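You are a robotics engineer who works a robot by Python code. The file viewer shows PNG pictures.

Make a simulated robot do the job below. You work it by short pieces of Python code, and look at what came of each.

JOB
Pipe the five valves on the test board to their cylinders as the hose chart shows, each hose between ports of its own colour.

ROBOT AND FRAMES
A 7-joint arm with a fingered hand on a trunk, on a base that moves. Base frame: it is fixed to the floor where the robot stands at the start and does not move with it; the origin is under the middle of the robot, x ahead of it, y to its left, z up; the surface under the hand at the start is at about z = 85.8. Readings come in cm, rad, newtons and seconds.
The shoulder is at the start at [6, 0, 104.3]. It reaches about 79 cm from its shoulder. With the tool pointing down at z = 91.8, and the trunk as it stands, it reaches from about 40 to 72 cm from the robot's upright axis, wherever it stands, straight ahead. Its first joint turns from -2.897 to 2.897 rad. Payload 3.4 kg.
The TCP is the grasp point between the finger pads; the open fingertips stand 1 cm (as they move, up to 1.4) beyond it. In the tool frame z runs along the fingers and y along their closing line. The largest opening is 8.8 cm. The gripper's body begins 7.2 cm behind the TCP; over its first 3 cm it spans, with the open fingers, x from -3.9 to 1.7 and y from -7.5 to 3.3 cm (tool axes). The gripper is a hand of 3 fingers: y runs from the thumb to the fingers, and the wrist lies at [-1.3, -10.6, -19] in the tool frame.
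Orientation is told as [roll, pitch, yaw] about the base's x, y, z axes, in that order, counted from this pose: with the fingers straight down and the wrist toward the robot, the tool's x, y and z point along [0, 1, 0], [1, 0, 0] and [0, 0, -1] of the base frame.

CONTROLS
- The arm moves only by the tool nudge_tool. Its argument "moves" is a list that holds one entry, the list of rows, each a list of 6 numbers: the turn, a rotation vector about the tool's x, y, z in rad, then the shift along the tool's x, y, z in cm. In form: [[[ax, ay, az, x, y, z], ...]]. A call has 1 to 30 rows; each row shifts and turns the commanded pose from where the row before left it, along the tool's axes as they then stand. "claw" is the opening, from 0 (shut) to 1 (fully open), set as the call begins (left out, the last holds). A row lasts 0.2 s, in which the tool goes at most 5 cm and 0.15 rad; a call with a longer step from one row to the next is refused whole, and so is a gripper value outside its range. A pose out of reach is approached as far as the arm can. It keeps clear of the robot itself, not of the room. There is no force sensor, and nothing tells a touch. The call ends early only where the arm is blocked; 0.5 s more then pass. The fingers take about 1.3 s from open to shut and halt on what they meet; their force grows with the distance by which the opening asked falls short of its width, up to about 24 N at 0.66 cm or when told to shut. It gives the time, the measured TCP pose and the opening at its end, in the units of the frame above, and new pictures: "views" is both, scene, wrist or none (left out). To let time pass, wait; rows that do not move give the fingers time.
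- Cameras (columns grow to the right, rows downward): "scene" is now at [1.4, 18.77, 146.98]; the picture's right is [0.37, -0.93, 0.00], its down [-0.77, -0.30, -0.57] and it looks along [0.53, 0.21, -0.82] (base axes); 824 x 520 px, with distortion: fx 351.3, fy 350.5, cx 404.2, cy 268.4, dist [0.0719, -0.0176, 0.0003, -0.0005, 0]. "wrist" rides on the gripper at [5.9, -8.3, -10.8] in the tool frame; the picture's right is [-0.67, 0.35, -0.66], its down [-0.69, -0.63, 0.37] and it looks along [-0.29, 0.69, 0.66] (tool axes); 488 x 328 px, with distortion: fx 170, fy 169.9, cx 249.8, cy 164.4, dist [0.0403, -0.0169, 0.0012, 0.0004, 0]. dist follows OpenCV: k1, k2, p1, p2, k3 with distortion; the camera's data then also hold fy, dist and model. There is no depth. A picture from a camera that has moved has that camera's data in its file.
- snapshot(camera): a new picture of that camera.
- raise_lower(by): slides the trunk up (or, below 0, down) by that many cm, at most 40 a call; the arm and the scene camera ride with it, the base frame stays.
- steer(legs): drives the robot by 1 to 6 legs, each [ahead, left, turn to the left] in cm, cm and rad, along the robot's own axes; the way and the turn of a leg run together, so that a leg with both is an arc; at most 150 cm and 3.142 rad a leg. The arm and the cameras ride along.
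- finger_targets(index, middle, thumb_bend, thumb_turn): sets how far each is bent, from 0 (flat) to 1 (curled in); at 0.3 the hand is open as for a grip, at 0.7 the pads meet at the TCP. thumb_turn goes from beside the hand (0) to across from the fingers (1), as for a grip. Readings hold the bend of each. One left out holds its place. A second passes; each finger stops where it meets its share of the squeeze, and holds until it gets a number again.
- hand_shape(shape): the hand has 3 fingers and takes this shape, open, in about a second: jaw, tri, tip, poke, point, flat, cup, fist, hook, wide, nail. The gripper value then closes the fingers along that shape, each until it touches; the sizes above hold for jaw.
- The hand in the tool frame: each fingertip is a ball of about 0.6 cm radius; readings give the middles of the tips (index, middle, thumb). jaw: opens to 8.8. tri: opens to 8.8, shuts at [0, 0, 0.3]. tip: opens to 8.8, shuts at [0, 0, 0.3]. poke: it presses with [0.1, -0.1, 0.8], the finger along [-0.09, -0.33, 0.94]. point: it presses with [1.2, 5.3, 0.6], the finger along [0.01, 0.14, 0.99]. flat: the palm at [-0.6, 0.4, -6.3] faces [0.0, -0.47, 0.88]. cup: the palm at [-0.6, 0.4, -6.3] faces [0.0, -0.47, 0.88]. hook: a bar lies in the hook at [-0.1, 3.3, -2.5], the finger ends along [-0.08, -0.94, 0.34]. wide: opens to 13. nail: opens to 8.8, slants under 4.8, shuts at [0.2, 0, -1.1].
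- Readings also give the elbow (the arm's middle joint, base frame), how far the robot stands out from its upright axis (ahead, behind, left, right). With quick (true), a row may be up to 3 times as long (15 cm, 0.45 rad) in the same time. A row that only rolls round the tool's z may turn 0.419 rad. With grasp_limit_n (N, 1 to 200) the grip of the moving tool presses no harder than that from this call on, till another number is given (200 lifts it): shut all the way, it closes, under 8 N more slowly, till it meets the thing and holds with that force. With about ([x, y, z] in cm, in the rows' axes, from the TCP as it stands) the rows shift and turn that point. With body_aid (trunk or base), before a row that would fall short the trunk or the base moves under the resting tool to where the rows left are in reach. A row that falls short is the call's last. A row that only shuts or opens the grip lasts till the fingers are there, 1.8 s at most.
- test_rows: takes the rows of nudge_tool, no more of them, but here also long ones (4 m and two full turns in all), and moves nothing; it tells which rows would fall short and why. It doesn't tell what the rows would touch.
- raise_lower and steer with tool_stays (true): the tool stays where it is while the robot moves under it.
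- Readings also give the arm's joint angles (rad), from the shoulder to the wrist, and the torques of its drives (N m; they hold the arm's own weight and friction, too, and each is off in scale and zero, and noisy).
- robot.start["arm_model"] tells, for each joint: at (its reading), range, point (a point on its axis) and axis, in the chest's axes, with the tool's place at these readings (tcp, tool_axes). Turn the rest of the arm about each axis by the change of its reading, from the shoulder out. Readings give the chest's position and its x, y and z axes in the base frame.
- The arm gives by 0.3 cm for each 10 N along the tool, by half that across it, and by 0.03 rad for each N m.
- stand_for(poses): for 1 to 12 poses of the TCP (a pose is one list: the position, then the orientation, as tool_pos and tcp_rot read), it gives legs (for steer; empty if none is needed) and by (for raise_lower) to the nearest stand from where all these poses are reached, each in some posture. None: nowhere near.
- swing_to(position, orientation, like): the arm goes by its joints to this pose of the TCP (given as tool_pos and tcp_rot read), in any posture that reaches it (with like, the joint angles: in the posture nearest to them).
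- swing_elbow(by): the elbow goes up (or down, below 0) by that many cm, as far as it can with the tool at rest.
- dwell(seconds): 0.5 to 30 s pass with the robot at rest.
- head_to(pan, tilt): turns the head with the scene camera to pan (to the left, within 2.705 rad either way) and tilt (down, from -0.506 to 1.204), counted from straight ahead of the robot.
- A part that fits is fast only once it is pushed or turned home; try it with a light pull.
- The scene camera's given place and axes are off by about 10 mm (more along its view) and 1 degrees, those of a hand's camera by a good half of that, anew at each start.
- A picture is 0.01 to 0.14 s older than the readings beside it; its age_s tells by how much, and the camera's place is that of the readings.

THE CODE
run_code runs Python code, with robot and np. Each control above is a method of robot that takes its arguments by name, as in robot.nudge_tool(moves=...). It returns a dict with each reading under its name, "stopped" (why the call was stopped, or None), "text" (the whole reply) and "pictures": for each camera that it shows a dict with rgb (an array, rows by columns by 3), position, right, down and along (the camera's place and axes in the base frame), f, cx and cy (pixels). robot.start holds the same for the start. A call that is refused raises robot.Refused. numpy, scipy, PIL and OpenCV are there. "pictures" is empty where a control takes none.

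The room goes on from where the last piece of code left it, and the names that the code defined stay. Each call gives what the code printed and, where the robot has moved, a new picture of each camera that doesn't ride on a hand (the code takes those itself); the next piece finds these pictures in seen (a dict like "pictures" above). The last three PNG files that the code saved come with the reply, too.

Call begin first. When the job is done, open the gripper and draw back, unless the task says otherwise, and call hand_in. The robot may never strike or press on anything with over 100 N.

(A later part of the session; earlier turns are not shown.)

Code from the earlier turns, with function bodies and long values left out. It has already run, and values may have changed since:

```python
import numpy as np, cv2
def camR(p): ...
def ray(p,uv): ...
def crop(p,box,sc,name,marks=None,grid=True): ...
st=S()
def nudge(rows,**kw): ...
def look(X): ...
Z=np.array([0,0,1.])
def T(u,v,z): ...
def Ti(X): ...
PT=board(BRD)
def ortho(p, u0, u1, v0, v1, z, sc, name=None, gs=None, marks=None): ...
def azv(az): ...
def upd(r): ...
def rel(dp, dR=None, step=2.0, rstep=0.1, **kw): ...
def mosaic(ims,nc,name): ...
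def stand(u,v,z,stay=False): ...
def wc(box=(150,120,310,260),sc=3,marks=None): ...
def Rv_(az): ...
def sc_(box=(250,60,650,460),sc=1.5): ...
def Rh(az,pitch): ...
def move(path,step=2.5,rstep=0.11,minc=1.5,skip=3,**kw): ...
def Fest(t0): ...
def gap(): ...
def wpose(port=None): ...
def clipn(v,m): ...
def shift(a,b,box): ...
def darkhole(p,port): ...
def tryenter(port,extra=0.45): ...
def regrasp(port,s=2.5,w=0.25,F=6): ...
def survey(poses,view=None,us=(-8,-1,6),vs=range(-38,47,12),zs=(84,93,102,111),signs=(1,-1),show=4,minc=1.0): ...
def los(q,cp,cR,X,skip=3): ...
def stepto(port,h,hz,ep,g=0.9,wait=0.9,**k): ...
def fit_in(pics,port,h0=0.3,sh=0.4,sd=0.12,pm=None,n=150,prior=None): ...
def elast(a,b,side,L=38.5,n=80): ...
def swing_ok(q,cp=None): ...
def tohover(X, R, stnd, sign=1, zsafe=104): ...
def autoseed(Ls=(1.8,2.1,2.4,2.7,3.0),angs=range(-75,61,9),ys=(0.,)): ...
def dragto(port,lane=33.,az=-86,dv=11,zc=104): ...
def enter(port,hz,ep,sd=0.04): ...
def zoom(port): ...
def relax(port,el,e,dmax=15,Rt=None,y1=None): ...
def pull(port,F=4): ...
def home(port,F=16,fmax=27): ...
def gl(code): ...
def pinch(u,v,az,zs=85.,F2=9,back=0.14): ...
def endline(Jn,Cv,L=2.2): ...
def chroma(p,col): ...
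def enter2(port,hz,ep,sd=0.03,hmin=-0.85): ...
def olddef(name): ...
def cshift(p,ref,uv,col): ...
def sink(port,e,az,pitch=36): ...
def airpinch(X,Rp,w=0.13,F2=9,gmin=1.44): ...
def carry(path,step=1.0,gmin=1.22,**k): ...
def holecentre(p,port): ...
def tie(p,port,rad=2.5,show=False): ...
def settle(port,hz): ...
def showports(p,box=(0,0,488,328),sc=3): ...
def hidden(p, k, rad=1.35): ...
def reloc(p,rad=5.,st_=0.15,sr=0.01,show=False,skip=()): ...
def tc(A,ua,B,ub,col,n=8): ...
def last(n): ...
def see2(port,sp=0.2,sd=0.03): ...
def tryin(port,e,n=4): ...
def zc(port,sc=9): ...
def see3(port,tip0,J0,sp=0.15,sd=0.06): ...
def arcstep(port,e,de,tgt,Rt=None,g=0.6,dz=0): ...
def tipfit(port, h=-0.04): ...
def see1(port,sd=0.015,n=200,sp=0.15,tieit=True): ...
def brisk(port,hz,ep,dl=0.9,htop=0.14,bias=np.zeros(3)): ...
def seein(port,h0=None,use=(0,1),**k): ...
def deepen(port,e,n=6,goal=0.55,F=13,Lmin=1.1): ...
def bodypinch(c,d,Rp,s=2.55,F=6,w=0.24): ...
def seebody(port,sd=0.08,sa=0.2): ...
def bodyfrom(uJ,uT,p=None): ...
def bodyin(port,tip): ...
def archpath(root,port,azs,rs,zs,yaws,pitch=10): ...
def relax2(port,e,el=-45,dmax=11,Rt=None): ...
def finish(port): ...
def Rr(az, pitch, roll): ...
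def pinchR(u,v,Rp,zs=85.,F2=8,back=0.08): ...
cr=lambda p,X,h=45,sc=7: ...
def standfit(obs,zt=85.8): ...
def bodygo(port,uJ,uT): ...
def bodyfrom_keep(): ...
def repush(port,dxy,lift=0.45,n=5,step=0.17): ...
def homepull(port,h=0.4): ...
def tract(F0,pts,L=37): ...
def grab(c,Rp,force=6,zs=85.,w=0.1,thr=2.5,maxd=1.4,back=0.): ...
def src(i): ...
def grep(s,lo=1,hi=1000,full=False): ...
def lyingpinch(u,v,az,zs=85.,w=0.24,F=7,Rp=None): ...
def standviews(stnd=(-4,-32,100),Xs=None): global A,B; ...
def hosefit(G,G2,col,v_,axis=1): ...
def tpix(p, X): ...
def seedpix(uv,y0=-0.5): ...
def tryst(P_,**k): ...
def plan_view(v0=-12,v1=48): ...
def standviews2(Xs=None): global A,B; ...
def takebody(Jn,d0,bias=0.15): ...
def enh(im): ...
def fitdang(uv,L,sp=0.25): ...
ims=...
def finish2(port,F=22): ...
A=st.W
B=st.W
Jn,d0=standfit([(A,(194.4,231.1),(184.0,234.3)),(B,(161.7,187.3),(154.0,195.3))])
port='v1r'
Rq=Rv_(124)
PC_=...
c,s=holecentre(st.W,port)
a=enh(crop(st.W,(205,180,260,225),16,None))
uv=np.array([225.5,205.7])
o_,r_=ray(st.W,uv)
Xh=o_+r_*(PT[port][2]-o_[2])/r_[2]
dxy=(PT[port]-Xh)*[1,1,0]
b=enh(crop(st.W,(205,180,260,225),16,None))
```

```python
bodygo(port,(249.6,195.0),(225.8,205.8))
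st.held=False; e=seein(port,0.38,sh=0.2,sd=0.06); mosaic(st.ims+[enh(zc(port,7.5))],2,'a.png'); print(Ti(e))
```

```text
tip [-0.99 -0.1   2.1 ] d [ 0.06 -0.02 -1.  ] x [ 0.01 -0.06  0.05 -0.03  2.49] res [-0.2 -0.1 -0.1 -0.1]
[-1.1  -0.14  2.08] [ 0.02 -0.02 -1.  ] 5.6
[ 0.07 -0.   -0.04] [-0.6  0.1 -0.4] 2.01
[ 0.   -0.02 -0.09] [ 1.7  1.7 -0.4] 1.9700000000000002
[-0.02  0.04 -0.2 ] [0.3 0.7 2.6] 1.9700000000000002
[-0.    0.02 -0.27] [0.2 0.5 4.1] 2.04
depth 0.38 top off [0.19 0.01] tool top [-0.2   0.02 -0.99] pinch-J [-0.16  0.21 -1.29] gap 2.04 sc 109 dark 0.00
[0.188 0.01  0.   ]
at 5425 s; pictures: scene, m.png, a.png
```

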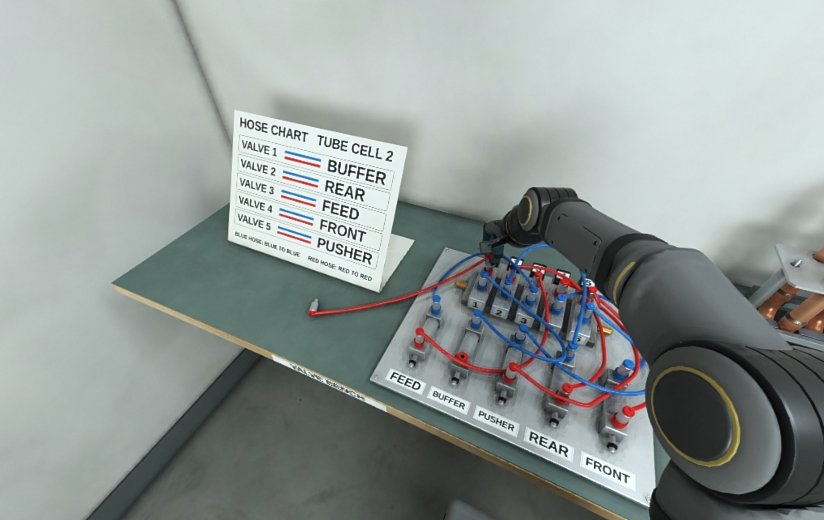

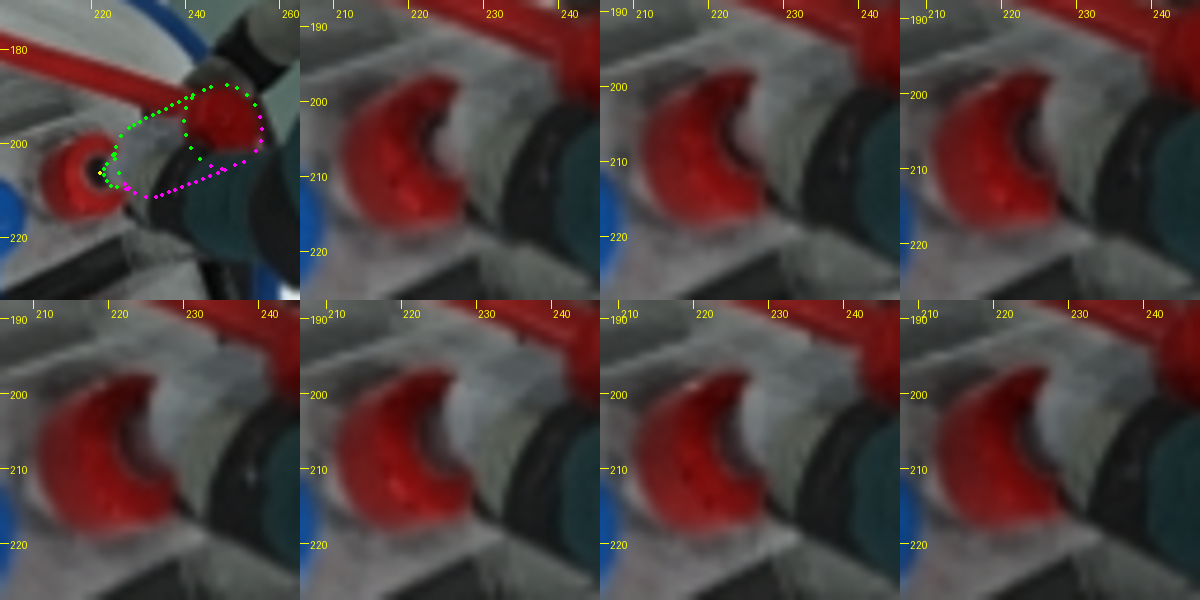

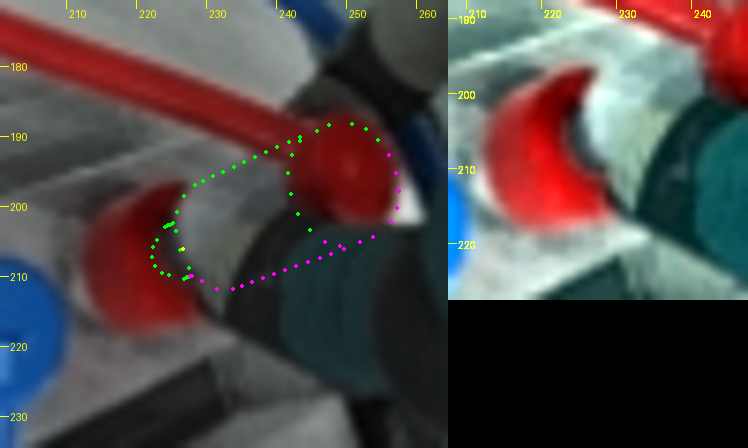

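```python
ims[:]=[]
for k in range(3):
    rel(-clipn(e,0.15)*0.6-Z*0.12,step=0.1);f=Fest(st.t0);print(Ti(f).round(1),end=' ');e=seein(port,st.h+0.05,sh=0.2,sd=0.06);ims+=st.ims
    if st.h>0.45 or f[2]>10: break
if st.h>0.38: homepull(port,min(st.h,0.45))
else: mosaic(ims,3,'m.png')
```

```text
[0.4 0.6 4.8] depth 0.35 top off [ 0.17 -0.04] tool top [-0.21 -0.02 -1.06] pinch-J [-0.13  0.24 -1.35] gap 2.04 sc 106 dark 0.00
[2.6 1.7 3.2] weak tie 4.4 depth 0.39 top off [-0.02  0.45] tool top [ 0.29  0.24 -1.14] pinch-J [-0.07 -0.32 -1.44] gap 2.04 sc 139 dark 0.06
[3.4 2.3 4.4] weak tie 4.2 depth 0.55 top off [0.03 0.44] tool top [ 0.25  0.3  -1.06] pinch-J [-0.14 -0.33 -1.36] gap 2.04 sc 147 dark 0.00
weak tie 4.1 weak tie 3.9 weak tie 3.8 weak tie 3.6 [(0.02, 3), (0.03, 6), (0.06, 9), (0.2, 12), (0.35, 14), (0.73, 10), (0.78, 13), (0.92, 15), (1.15, 17)] [[0.28, 0.73, 0.16], [-0.6, -0.23, -4.91], [-0.62, -1.08, 0.21]]
weak tie 3.3 weak tie 3.4 weak tie 3.7 pull [-3.0, -2.7, -4.2] gap 2.24
depth 1.14 top off [0.06 0.05] tool top [0.03 0.05 1.11] pinch-J [-0.05 -0.02  0.81] gap 3.41 sc 182 dark 0.00
v1r True 19
at 5449 s; pictures: scene, m.png
```

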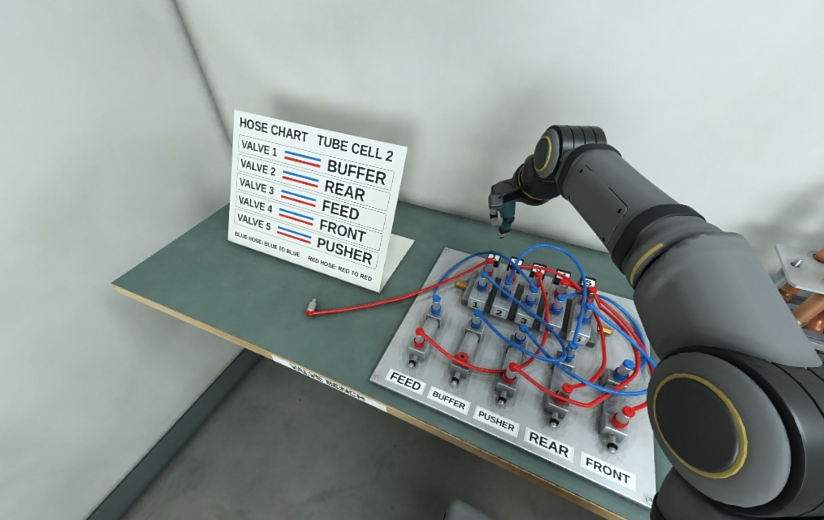

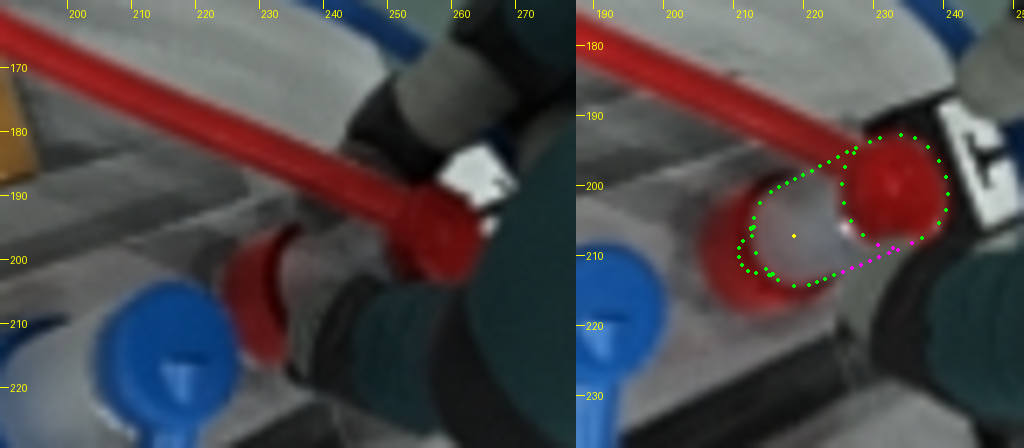

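```python
ims[:]=[];st.held=False;st.Lp=None;rel(-Z*7,step=1.2);st.h=1.15
if regrasp(port):
    st.h=1.05;home(port,F=22,fmax=24);ok=pull(port,F=5);print(ok,st.h)
    if ok: rel(Z*7,step=1.5);wpose()
mosaic(ims,4,'m.png')
```

```text
depth 1.19 top off [0.09 0.06] tool top [0.   0.03 1.04] pinch-J [-0.05  0.02  0.74] gap 3.41 sc 177 dark 0.00
weak tie 3.5 weak tie 3.2 err [-0.02 -0.01 -0.05]
gap 2.39 [[0.02, 1.07, 0.28], [-0.67, -0.34, -4.65], [-0.01, -1.32, 0.33]]
weak tie 3.6 weak tie 3.6 weak tie 3.8 weak tie 3.7 weak tie 3.6 weak tie 3.6 weak tie 3.8 weak tie 3.9 weak tie 3.6 [(0.04, 4), (0.06, 9), (0.15, 10), (0.19, 15), (0.15, 19), (0.25, 21), (0.42, 22), (0.68, 20)] [[0.09, 0.81, 0.31], [-0.7, -0.22, -4.96], [-0.12, -1.09, 0.21]]
weak tie 3.5 weak tie 3.3 weak tie 3.6 pull [-2.7, -5.1, -6.5] gap 2.39
depth 1.10 top off [0.03 0.  ] tool top [-0.1   0.08  0.99] pinch-J [-0.14  0.07  0.69] gap 3.59 sc 158 dark 0.00
False 1.0984735112119057
at 5477 s; pictures: scene, m.png
```

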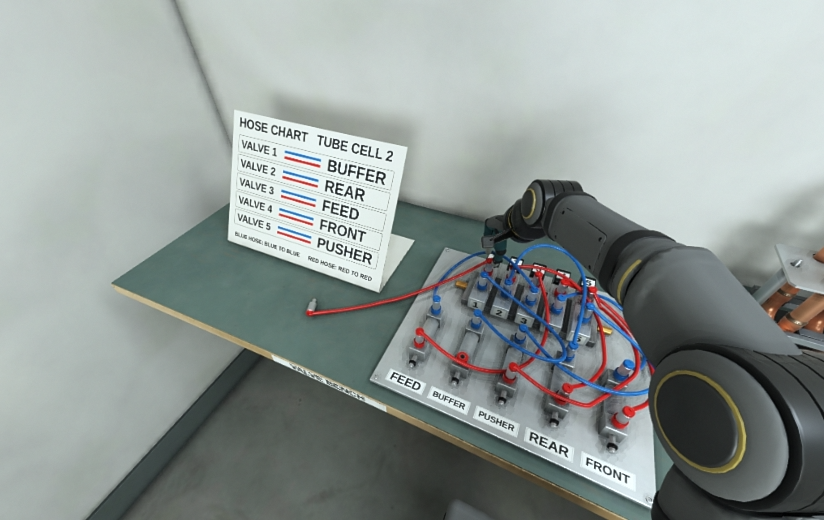

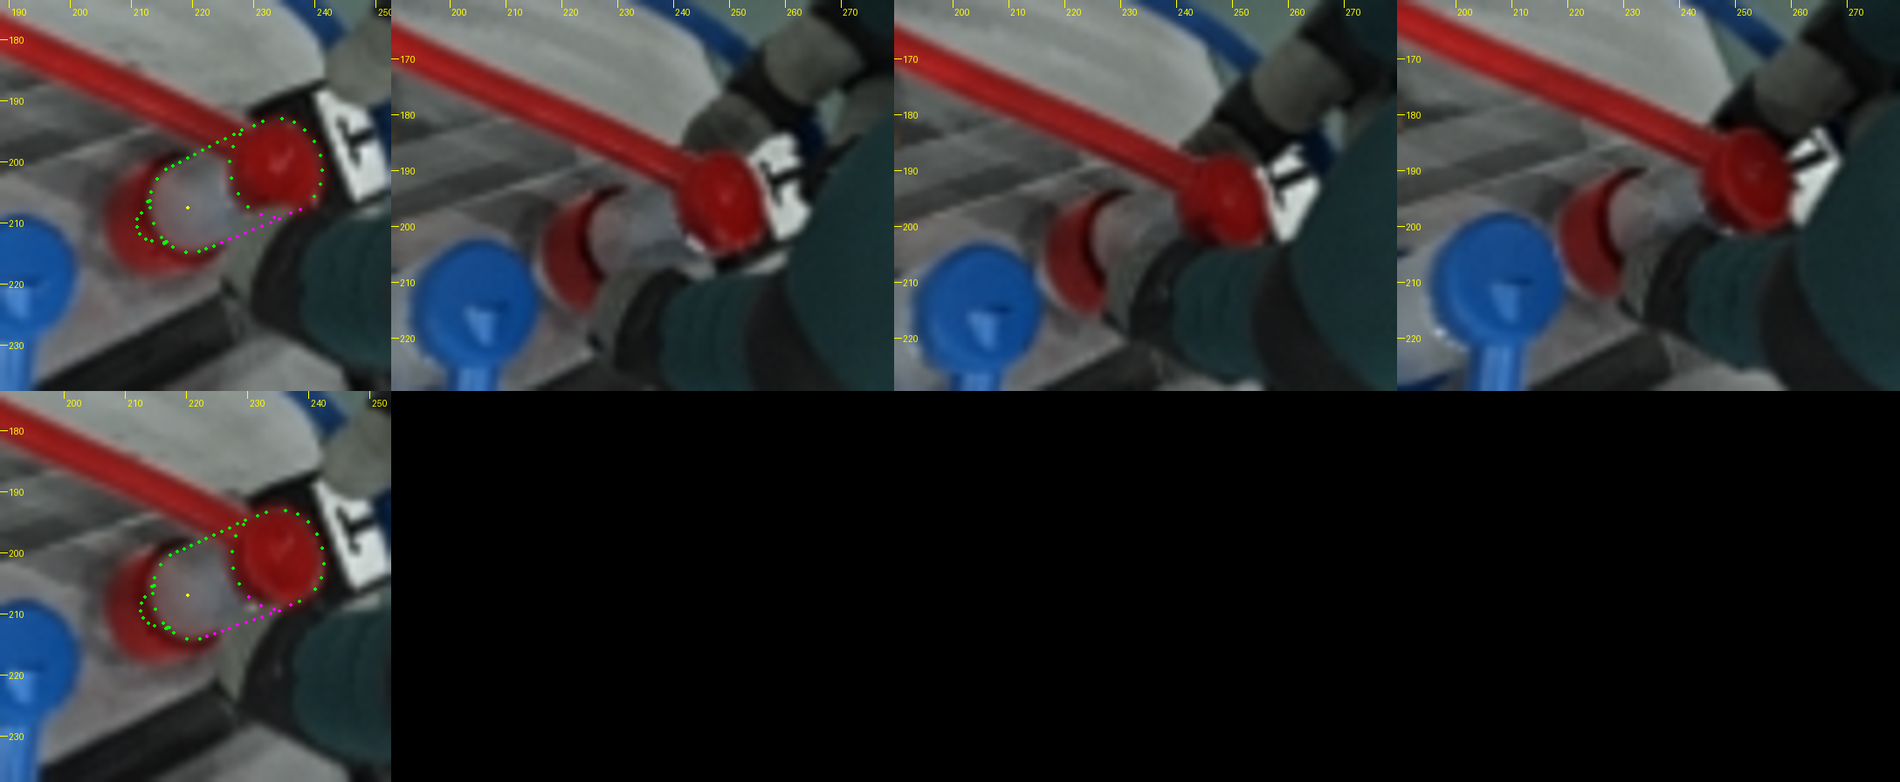

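```python
rel(Z*7,step=1.5);port='c2r';az=243
PB=[(T(38,14,90),Rv_(135)),(T(38,11,95),Rh(162,6)),(T(38,5,100),Rh(190,10)),(T(37.3,-3,101.5),Rh(220,12)),(T(37.2,-8.5,100),Rh(238,14))]
fin=[(PT[port]-azv(az)*2.5+Z*7,Rh(az,14)),(PT[port]-azv(az)*1.2+Z*1.5,Rh(az,14))]
o=tryst([(T(37.3,15.5,86),Rv_(124))]+PB[:3],us=(-8,-3,2,6),vs=(-30,-22,-14),zs=(99,106),show=4)
o=survey(PB[2:]+fin,us=(-8,-3,2,6),vs=(-38,-30,-22,-14),zs=(93,99,106),signs=(1,),minc=-1.5,show=6,view=PT[port]+Z*2)
```

```text
1.84 (6, -30, 99) 1 0.73 0.44 (np.float64(2.6952001131675196), 'self') [ 0.06  0.07  0.85  1.82  0.53  0.83 -1.31] 
    1.75 (2, -30, 99) 1 0.86 0.46 (np.float64(3.6156514304897502), 'self') [ 0.23  0.29  1.07  1.69  0.25  0.82 -1.18] 
    1.71 (6, -22, 99) 1 0.48 0.33 (np.float64(3.375439034761552), 'self') [-0.43 -0.14  0.12  2.02  0.69  0.96 -1.57] 
    1.67 (-3, -30, 99) 1 1.04 0.46 (4.0, 'table', 3) [ 0.07  0.44  0.89  1.49  0.17  0.9  -1.19] 
    2.65 (2, -38, 93) 1 0.36 1.06 (4.5, 'cyl', 3) [-0.42  0.26  0.04  1.63  0.63  1.51 -2.42] los 1.0 sin 0.91 dist 56
    2.53 (6, -38, 93) 1 0.41 0.99 (4.5, 'cyl', 3) [-0.54  0.13 -0.04  1.8   0.66  1.47 -2.41] los 0.8 sin 0.89 dist 54
    2.46 (-3, -38, 99) 1 0.43 1.0 (4.5, 'cyl', 3) [-0.33  0.5   0.1   1.5   0.59  1.45 -2.49] los 0.9 sin 0.92 dist 64
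    2.44 (-3, -38, 93) 1 0.28 1.17 (4.5, 'cyl', 3) [-0.32  0.44  0.12  1.39  0.58  1.59 -2.39] los 1.1 sin 0.93 dist 59
    2.38 (2, -38, 99) 1 0.48 0.89 (4.5, 'cyl', 3) [-0.42  0.33  0.04  1.74  0.64  1.37 -2.52] los 0.7 sin 0.90 dist 61
    2.33 (-8, -38, 99) 1 0.31 1.13 (4.5, 'cyl', 3) [-0.28  0.69  0.14  1.2   0.54  1.55 -2.45] los 1.0 sin 0.93 dist 67
at 5479 s; pictures: scene
```

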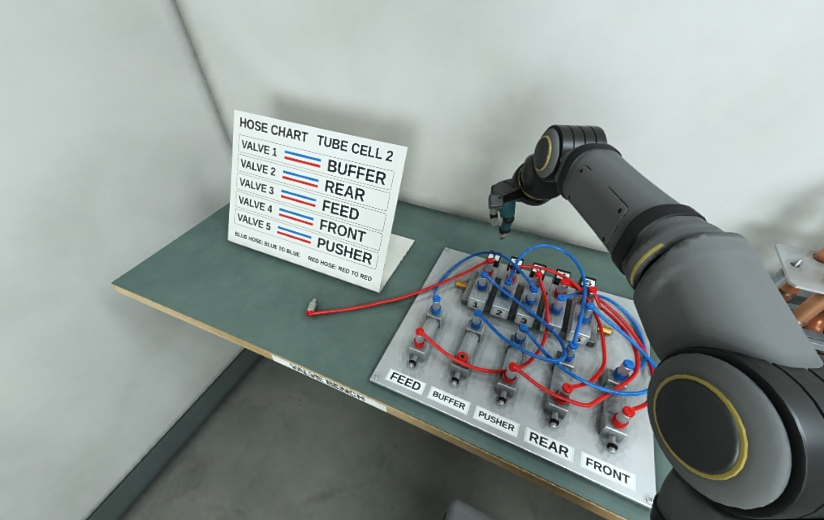

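```python
Rq=Rv_(120)
move([(st.p+Z*3,st.R),(T(46,-2,104),Rq)],minc=0.5);stand(2,-31,99,stay=True)
move([(T(41,8,96),Rq),(T(41,8.5,92.5),Rq)],minc=-1);upd(robot.dwell(seconds=0.5));wpose();B=st.W;b=ortho(B,32,44,9,23,85.6,55)
move([(T(36.5,13.5,90.5),Rq)],minc=-1);upd(robot.dwell(seconds=0.5));wpose();A=st.W;a=ortho(A,32,44,9,23,85.6,55)
mosaic([a,b],2,'m.png');print(list(A.get('m',[])),list(B.get('m',[])))
```

```text
base [  1.767 -31.233   0.008]
[] []
at 5489 s; pictures: scene, m.png
```

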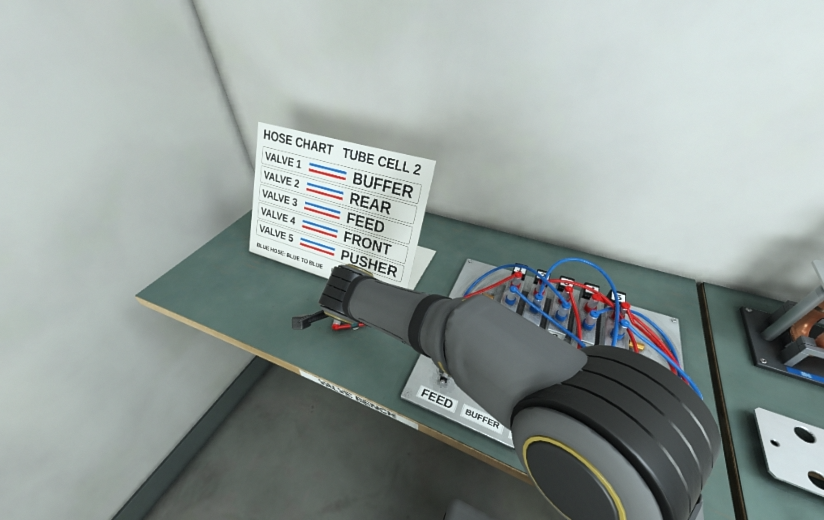

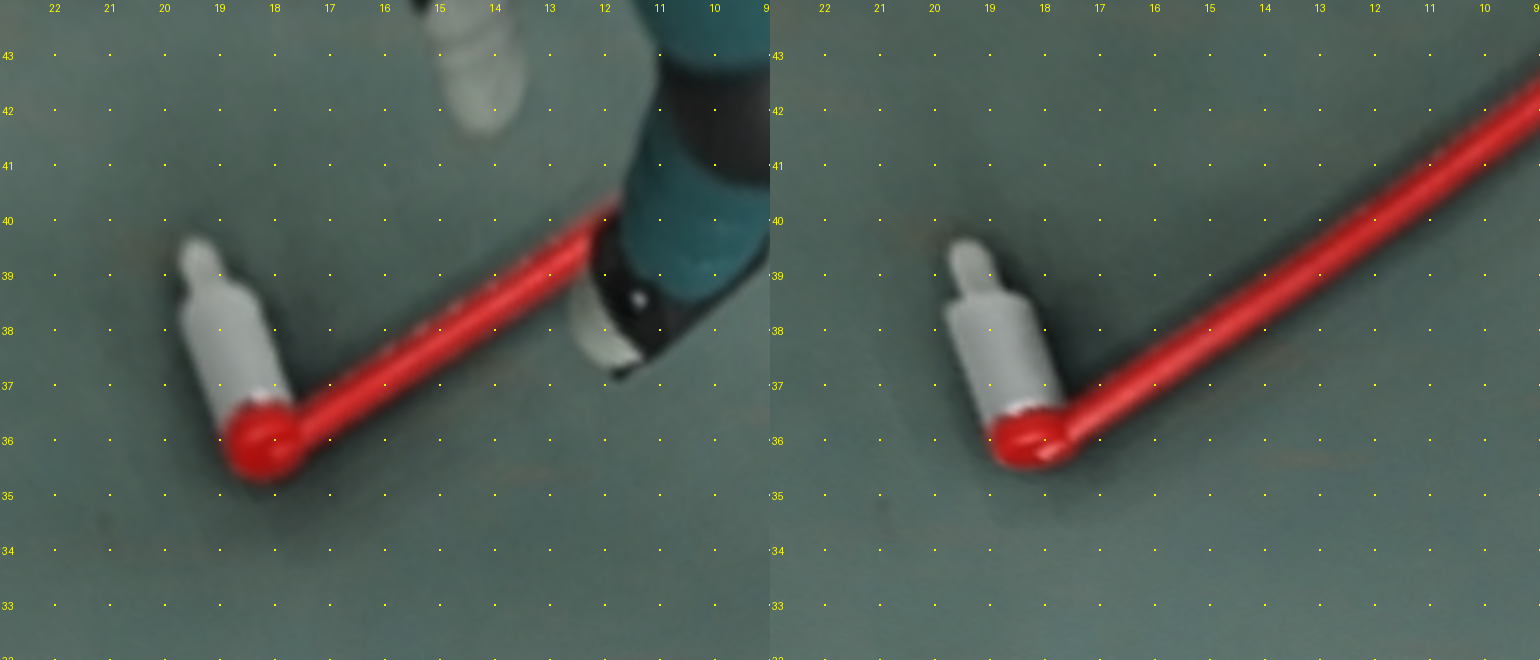

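```python
X=T(36.92,16.45,85.4);dR=camR(st.wp)@camR(st.W).T;X2=st.wp['position']+dR@(X-st.W['position'])
ok=grab(X2,Rv_(128),5,zs=85,back=0.0,thr=4.0);ims[:]=[st.im0,st.im1]
if ok:
    rel(Z*1,step=0.4);g1=gap();rel(Z*3.5,step=0.6);g2=gap();nudge([[0]*6]*2,claw=0.,grasp_limit_n=6);ims.append(wc((190,160,290,240),5));print(g1,g2,gap())
ft=np.array(st.r['fingertips']);print(ft.tolist(),tpix(0,(ft[0]+ft[2])/2));mosaic(ims,3,'m.png')
```

```text
touch at z 85.66 F 5.6
err [ 0.13 -0.16 -0.06] open 2.08
gap 1.50 [[0.16, 0.72, 0.35], [-0.68, -0.34, -4.7], [-0.03, -0.78, 0.4]]
1.35 1.35 1.46
[[0.15, 0.68, 0.42], [-0.68, -0.24, -4.84], [-0.03, -0.78, 0.4]] [238.977 198.612]
at 5506 s; pictures: scene, m.png
```

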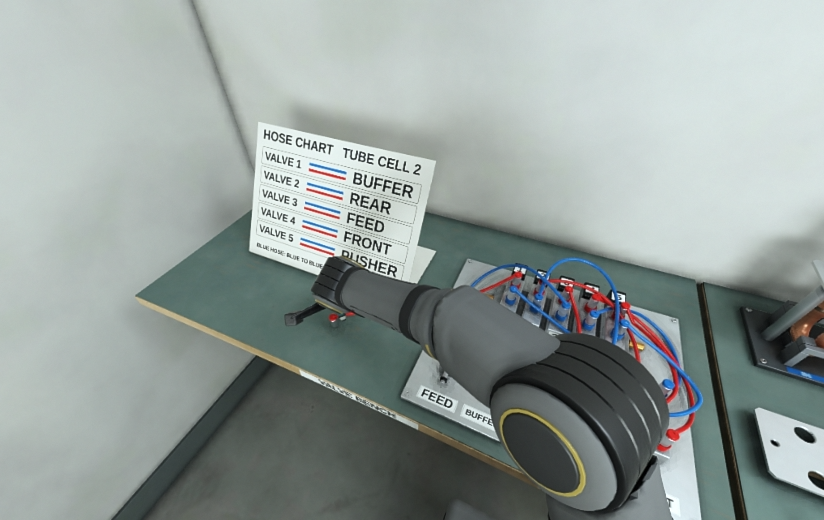

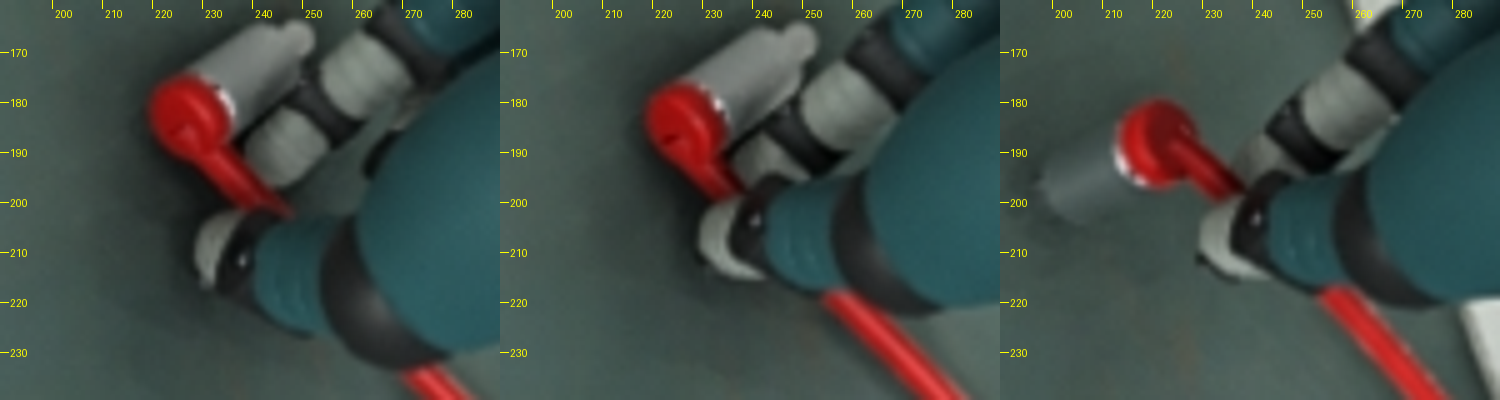

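```python
ims[:]=[];look(T(42,-5,92))
PB=[(T(37.5,14.5,92),Rv_(140)),(T(38,11,95),Rh(160,3)),(T(38,5,98.5),Rh(186,6)),(T(37.3,-3,100),Rh(216,10)),(T(37.2,-8.5,99.5),Rh(236,12))]
ok=carry(PB[:3],step=0.9,minc=0.2,gmin=1.2);upd(robot.dwell(seconds=0.5));ims.append(wc((100,90,400,328),2.2));ims.append(sc_((300,190,540,380),2.8));print(st.r['fingertips'])
if ok:
    stand(1,-37,97,stay=True);look(T(42,-8,92));ok=carry(PB[3:],step=0.8,minc=0.2,gmin=1.2);upd(robot.dwell(seconds=0.5));ims.append(wc((100,90,400,328),2.2));ims.append(sc_((300,190,540,380),2.8));print(st.r['fingertips'],st.q.round(2))
mosaic(ims,2,'m.png')
```

```text
1.46 1.46 1.46 
[[0.15, 0.68, 0.42], [-0.7, -0.19, -4.89], [-0.03, -0.78, 0.4]]
base [  1.316 -37.226   0.005]
1.36 1.36 
[[0.15, 0.68, 0.42], [-0.7, -0.19, -4.89], [0.02, -0.68, 0.37]] [ 0.43  0.82  1.51  1.45 -0.17  1.41 -1.64]
at 5530 s; pictures: scene, m.png
```

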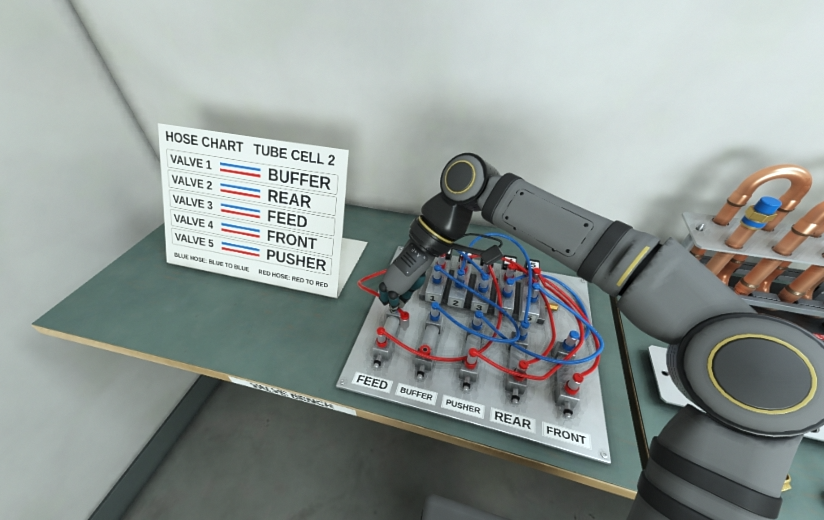

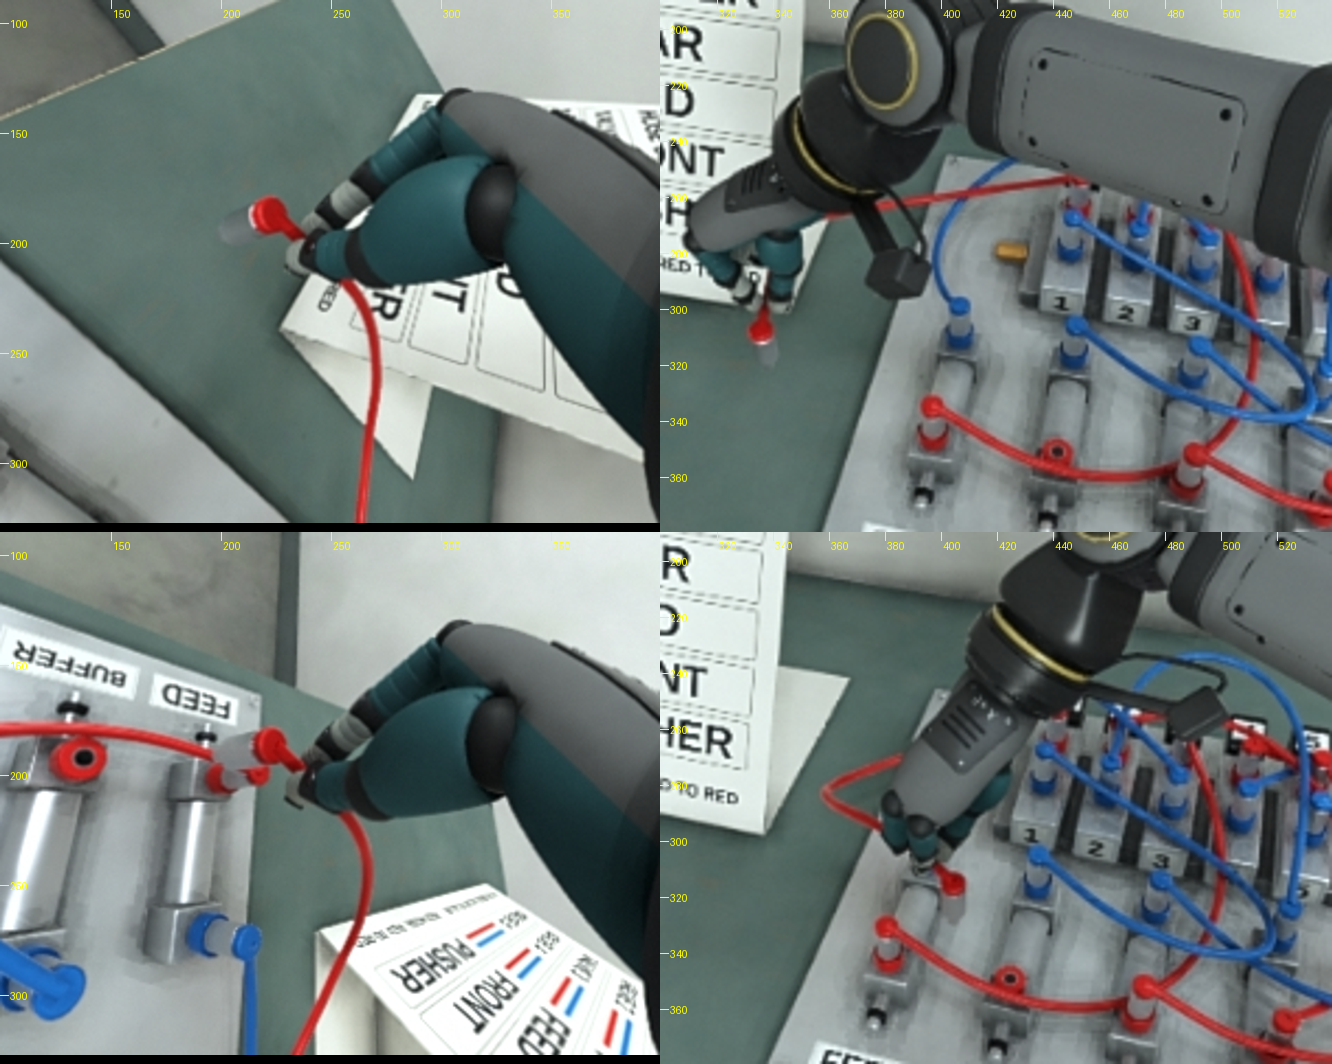

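```python
ims[:]=[];az=243
ok=carry([(PT[port]-azv(az)*2.2+Z*7.0,Rh(az,12))],step=0.8,minc=-1,gmin=1.15);upd(robot.dwell(seconds=0.8));ims.append(wc((100,90,400,328),2.0))
st.tb.pop(port,None);st.held=True;st.Lp=None;wpose(port);c,s=holecentre(st.W,port);print(c,s,list(st.W.get('m',[])),st.r['fingertips'],st.q.round(2));st.tb[port]=c;wpose(port);ims.append(crop(st.W,(160,160,250,230),7,None))
seedpix((222,186),0.0);hz,ep=see1(port,sd=0.03,sp=0.3);ims+=st.ims;see2(port,0.25,0.03);ims+=st.ims
mosaic(ims,3,'m.png')
```

```text
1.36 
[-0.004 -0.205] 0.20991608500480652 [] [[0.15, 0.68, 0.42], [-0.7, -0.19, -4.89], [0.02, -0.68, 0.37]] [ 0.51  0.88  1.54  1.52 -0.2   1.47 -1.77]
seed [ 1.87 -0.    0.78]
h 2.08 plane err [-0.65  1.72] d [-0.03 -0.04] sc 5.8 top [1.67 0.   0.66] yfree 0.03
stereo tip [0.06 0.27 2.25] d [-0.04 -0.02] sc 5.2 top [ 1.75 -0.14  0.47]
at 5533 s; pictures: scene, m.png
```

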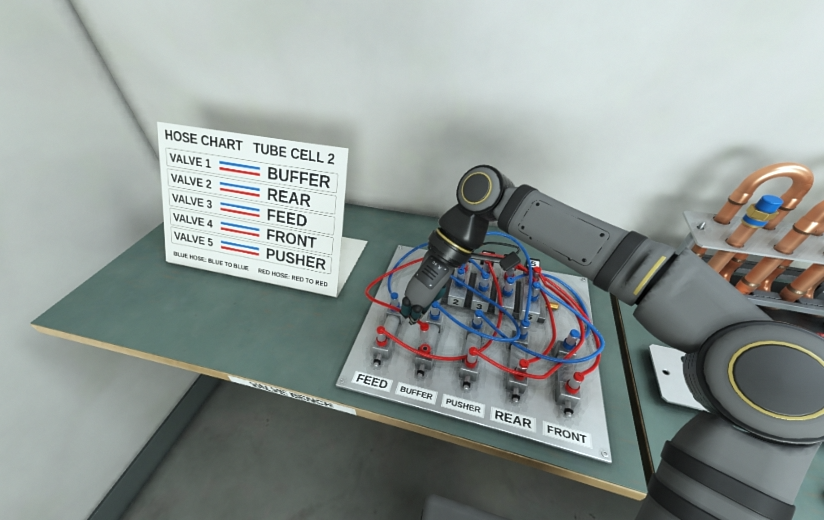

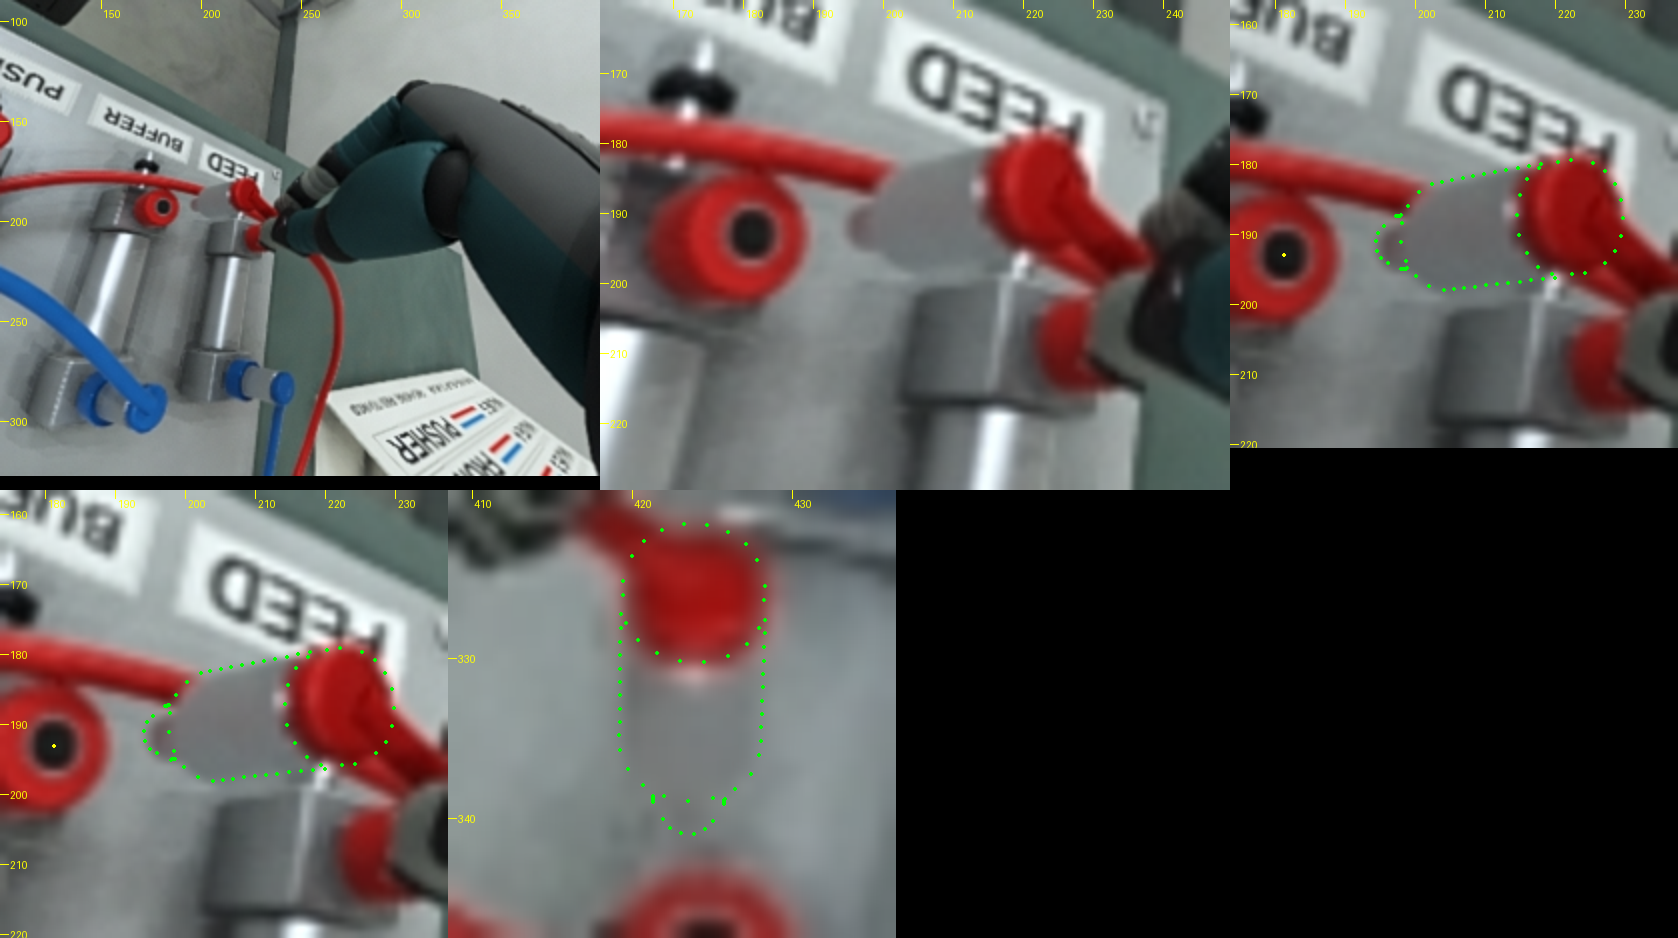

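```python
ims[:]=[];st.y0=-0.1;hz,ep=see1(port,sd=0.03)
hz,ep=stepto(port,1.8,hz,ep,g=1.0,wait=1.0,sd=0.03);hz,ep=stepto(port,1.0,hz,ep,g=1.0,wait=1.0,sd=0.03);i1=list(ims);see2(port,0.2,0.03);i1+=st.ims;hz,ep=see1(port,sd=0.03)
mosaic(i1+[zc(port,7.5)],3,'m.png')
```

```text
h 2.22 plane err [-0.65  1.71] d [-0.03 -0.03] sc 5.8 top [ 1.72 -0.1   0.5 ] yfree -0.04
h 1.78 plane err [ 0.21 -0.03] d [ 0.01 -0.04] sc 6.2 top [ 1.77 -0.1   0.41] yfree 0.00
h 0.95 plane err [-0.09 -0.05] d [-0.   -0.04] sc 6.4 top [ 1.73 -0.1   0.45] yfree -0.03
stereo tip [ 0.15 -0.57  0.79] d [-0.01 -0.03] sc 5.6 top [ 1.71 -0.04  0.61]
h 0.86 plane err [-0.09 -0.05] d [-0.   -0.04] sc 6.5 top [ 1.7  -0.04  0.55] yfree 0.01
at 5541 s; pictures: scene, m.png
```

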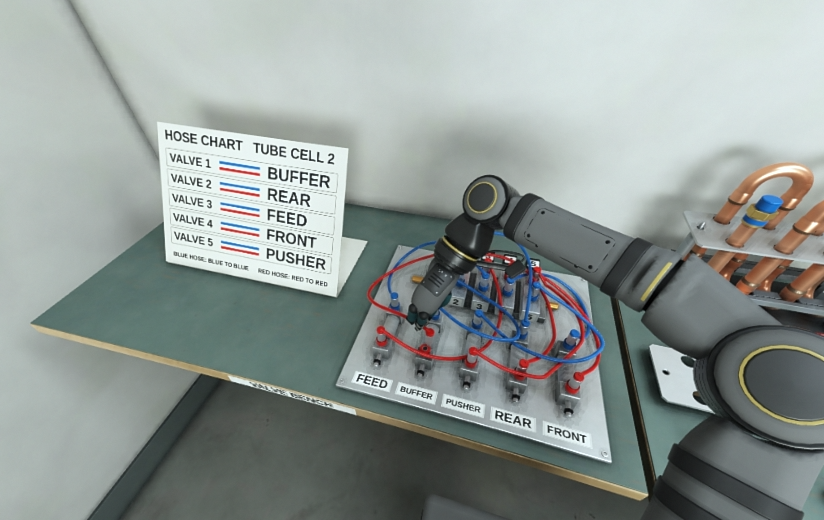

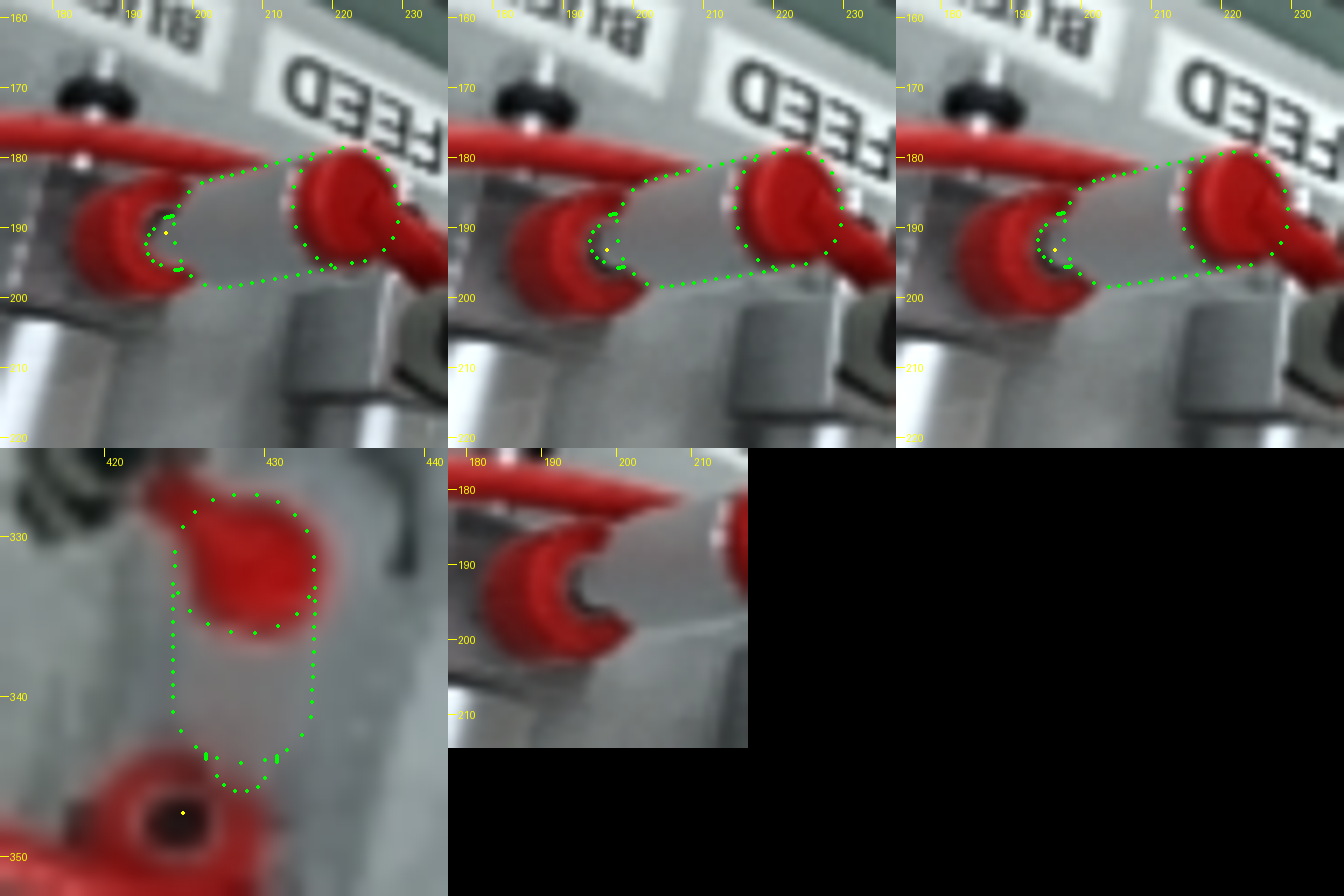

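```python
hz,sh=enter2(port,hz,ep,hmin=-0.9);ims0=list(ims);e=settle(port,hz);mosaic(ims0+[zc(port,7.5)]+st.ims+[sc_((400,315,450,365),8)],5,'m.png');st.held=False;seein(port,0.15,sh=0.2,sd=0.06);st.held=True
ft=np.array(st.r['fingertips']);print(np.linalg.norm(st.top-(ft[0]+ft[2])/2),ft.tolist())
```

```text
h 0.78 plane err [-0.01  0.07] d [-0.01 -0.02] sc 6.3 top [ 1.71 -0.04  0.55] yfree -0.04
h 0.69 plane err [0.04 0.06] d [ 0.   -0.01] sc 6.3 top [ 1.73 -0.04  0.54] yfree -0.01
(0.69, [0.03, 0.06], [0.0, 0.0])
(0.41, [-0.01, 0.01], [-0.0, 0.0])
(0.21, [0.12, -0.02], [0.0, -0.2])
(0.22, [-0.06, 0.05], [-0.0, -0.0])
(0.09, [-0.02, -0.03], [0.0, -0.1])
(-0.11, [0.02, -0.06], [0.0, -0.1])
(-0.28, [0.04, 0.01], [0.4, -0.1])
(-0.34, [-0.05, 0.03], [0.8, -0.0])
(-0.52, [-0.04, 0.03], [1.9, -0.2])
dark 0.00
depth 0.26 top off [-0.1   0.33] tool top [ 1.6  -0.09  0.  ] pinch-J [0.64 1.45 0.03] gap 1.46 sc 269 dark 0.00
y0 -0.13
depth 0.25 top off [-0.09  0.35] tool top [ 1.59 -0.09  0.  ] pinch-J [0.63 1.43 0.02] gap 1.46 sc 272 dark 0.00
1.5716285372093868 [[0.15, 0.68, 0.42], [-0.7, -0.19, -4.89], [0.01, -0.78, 0.48]]
at 5560 s; pictures: scene, m.png
```

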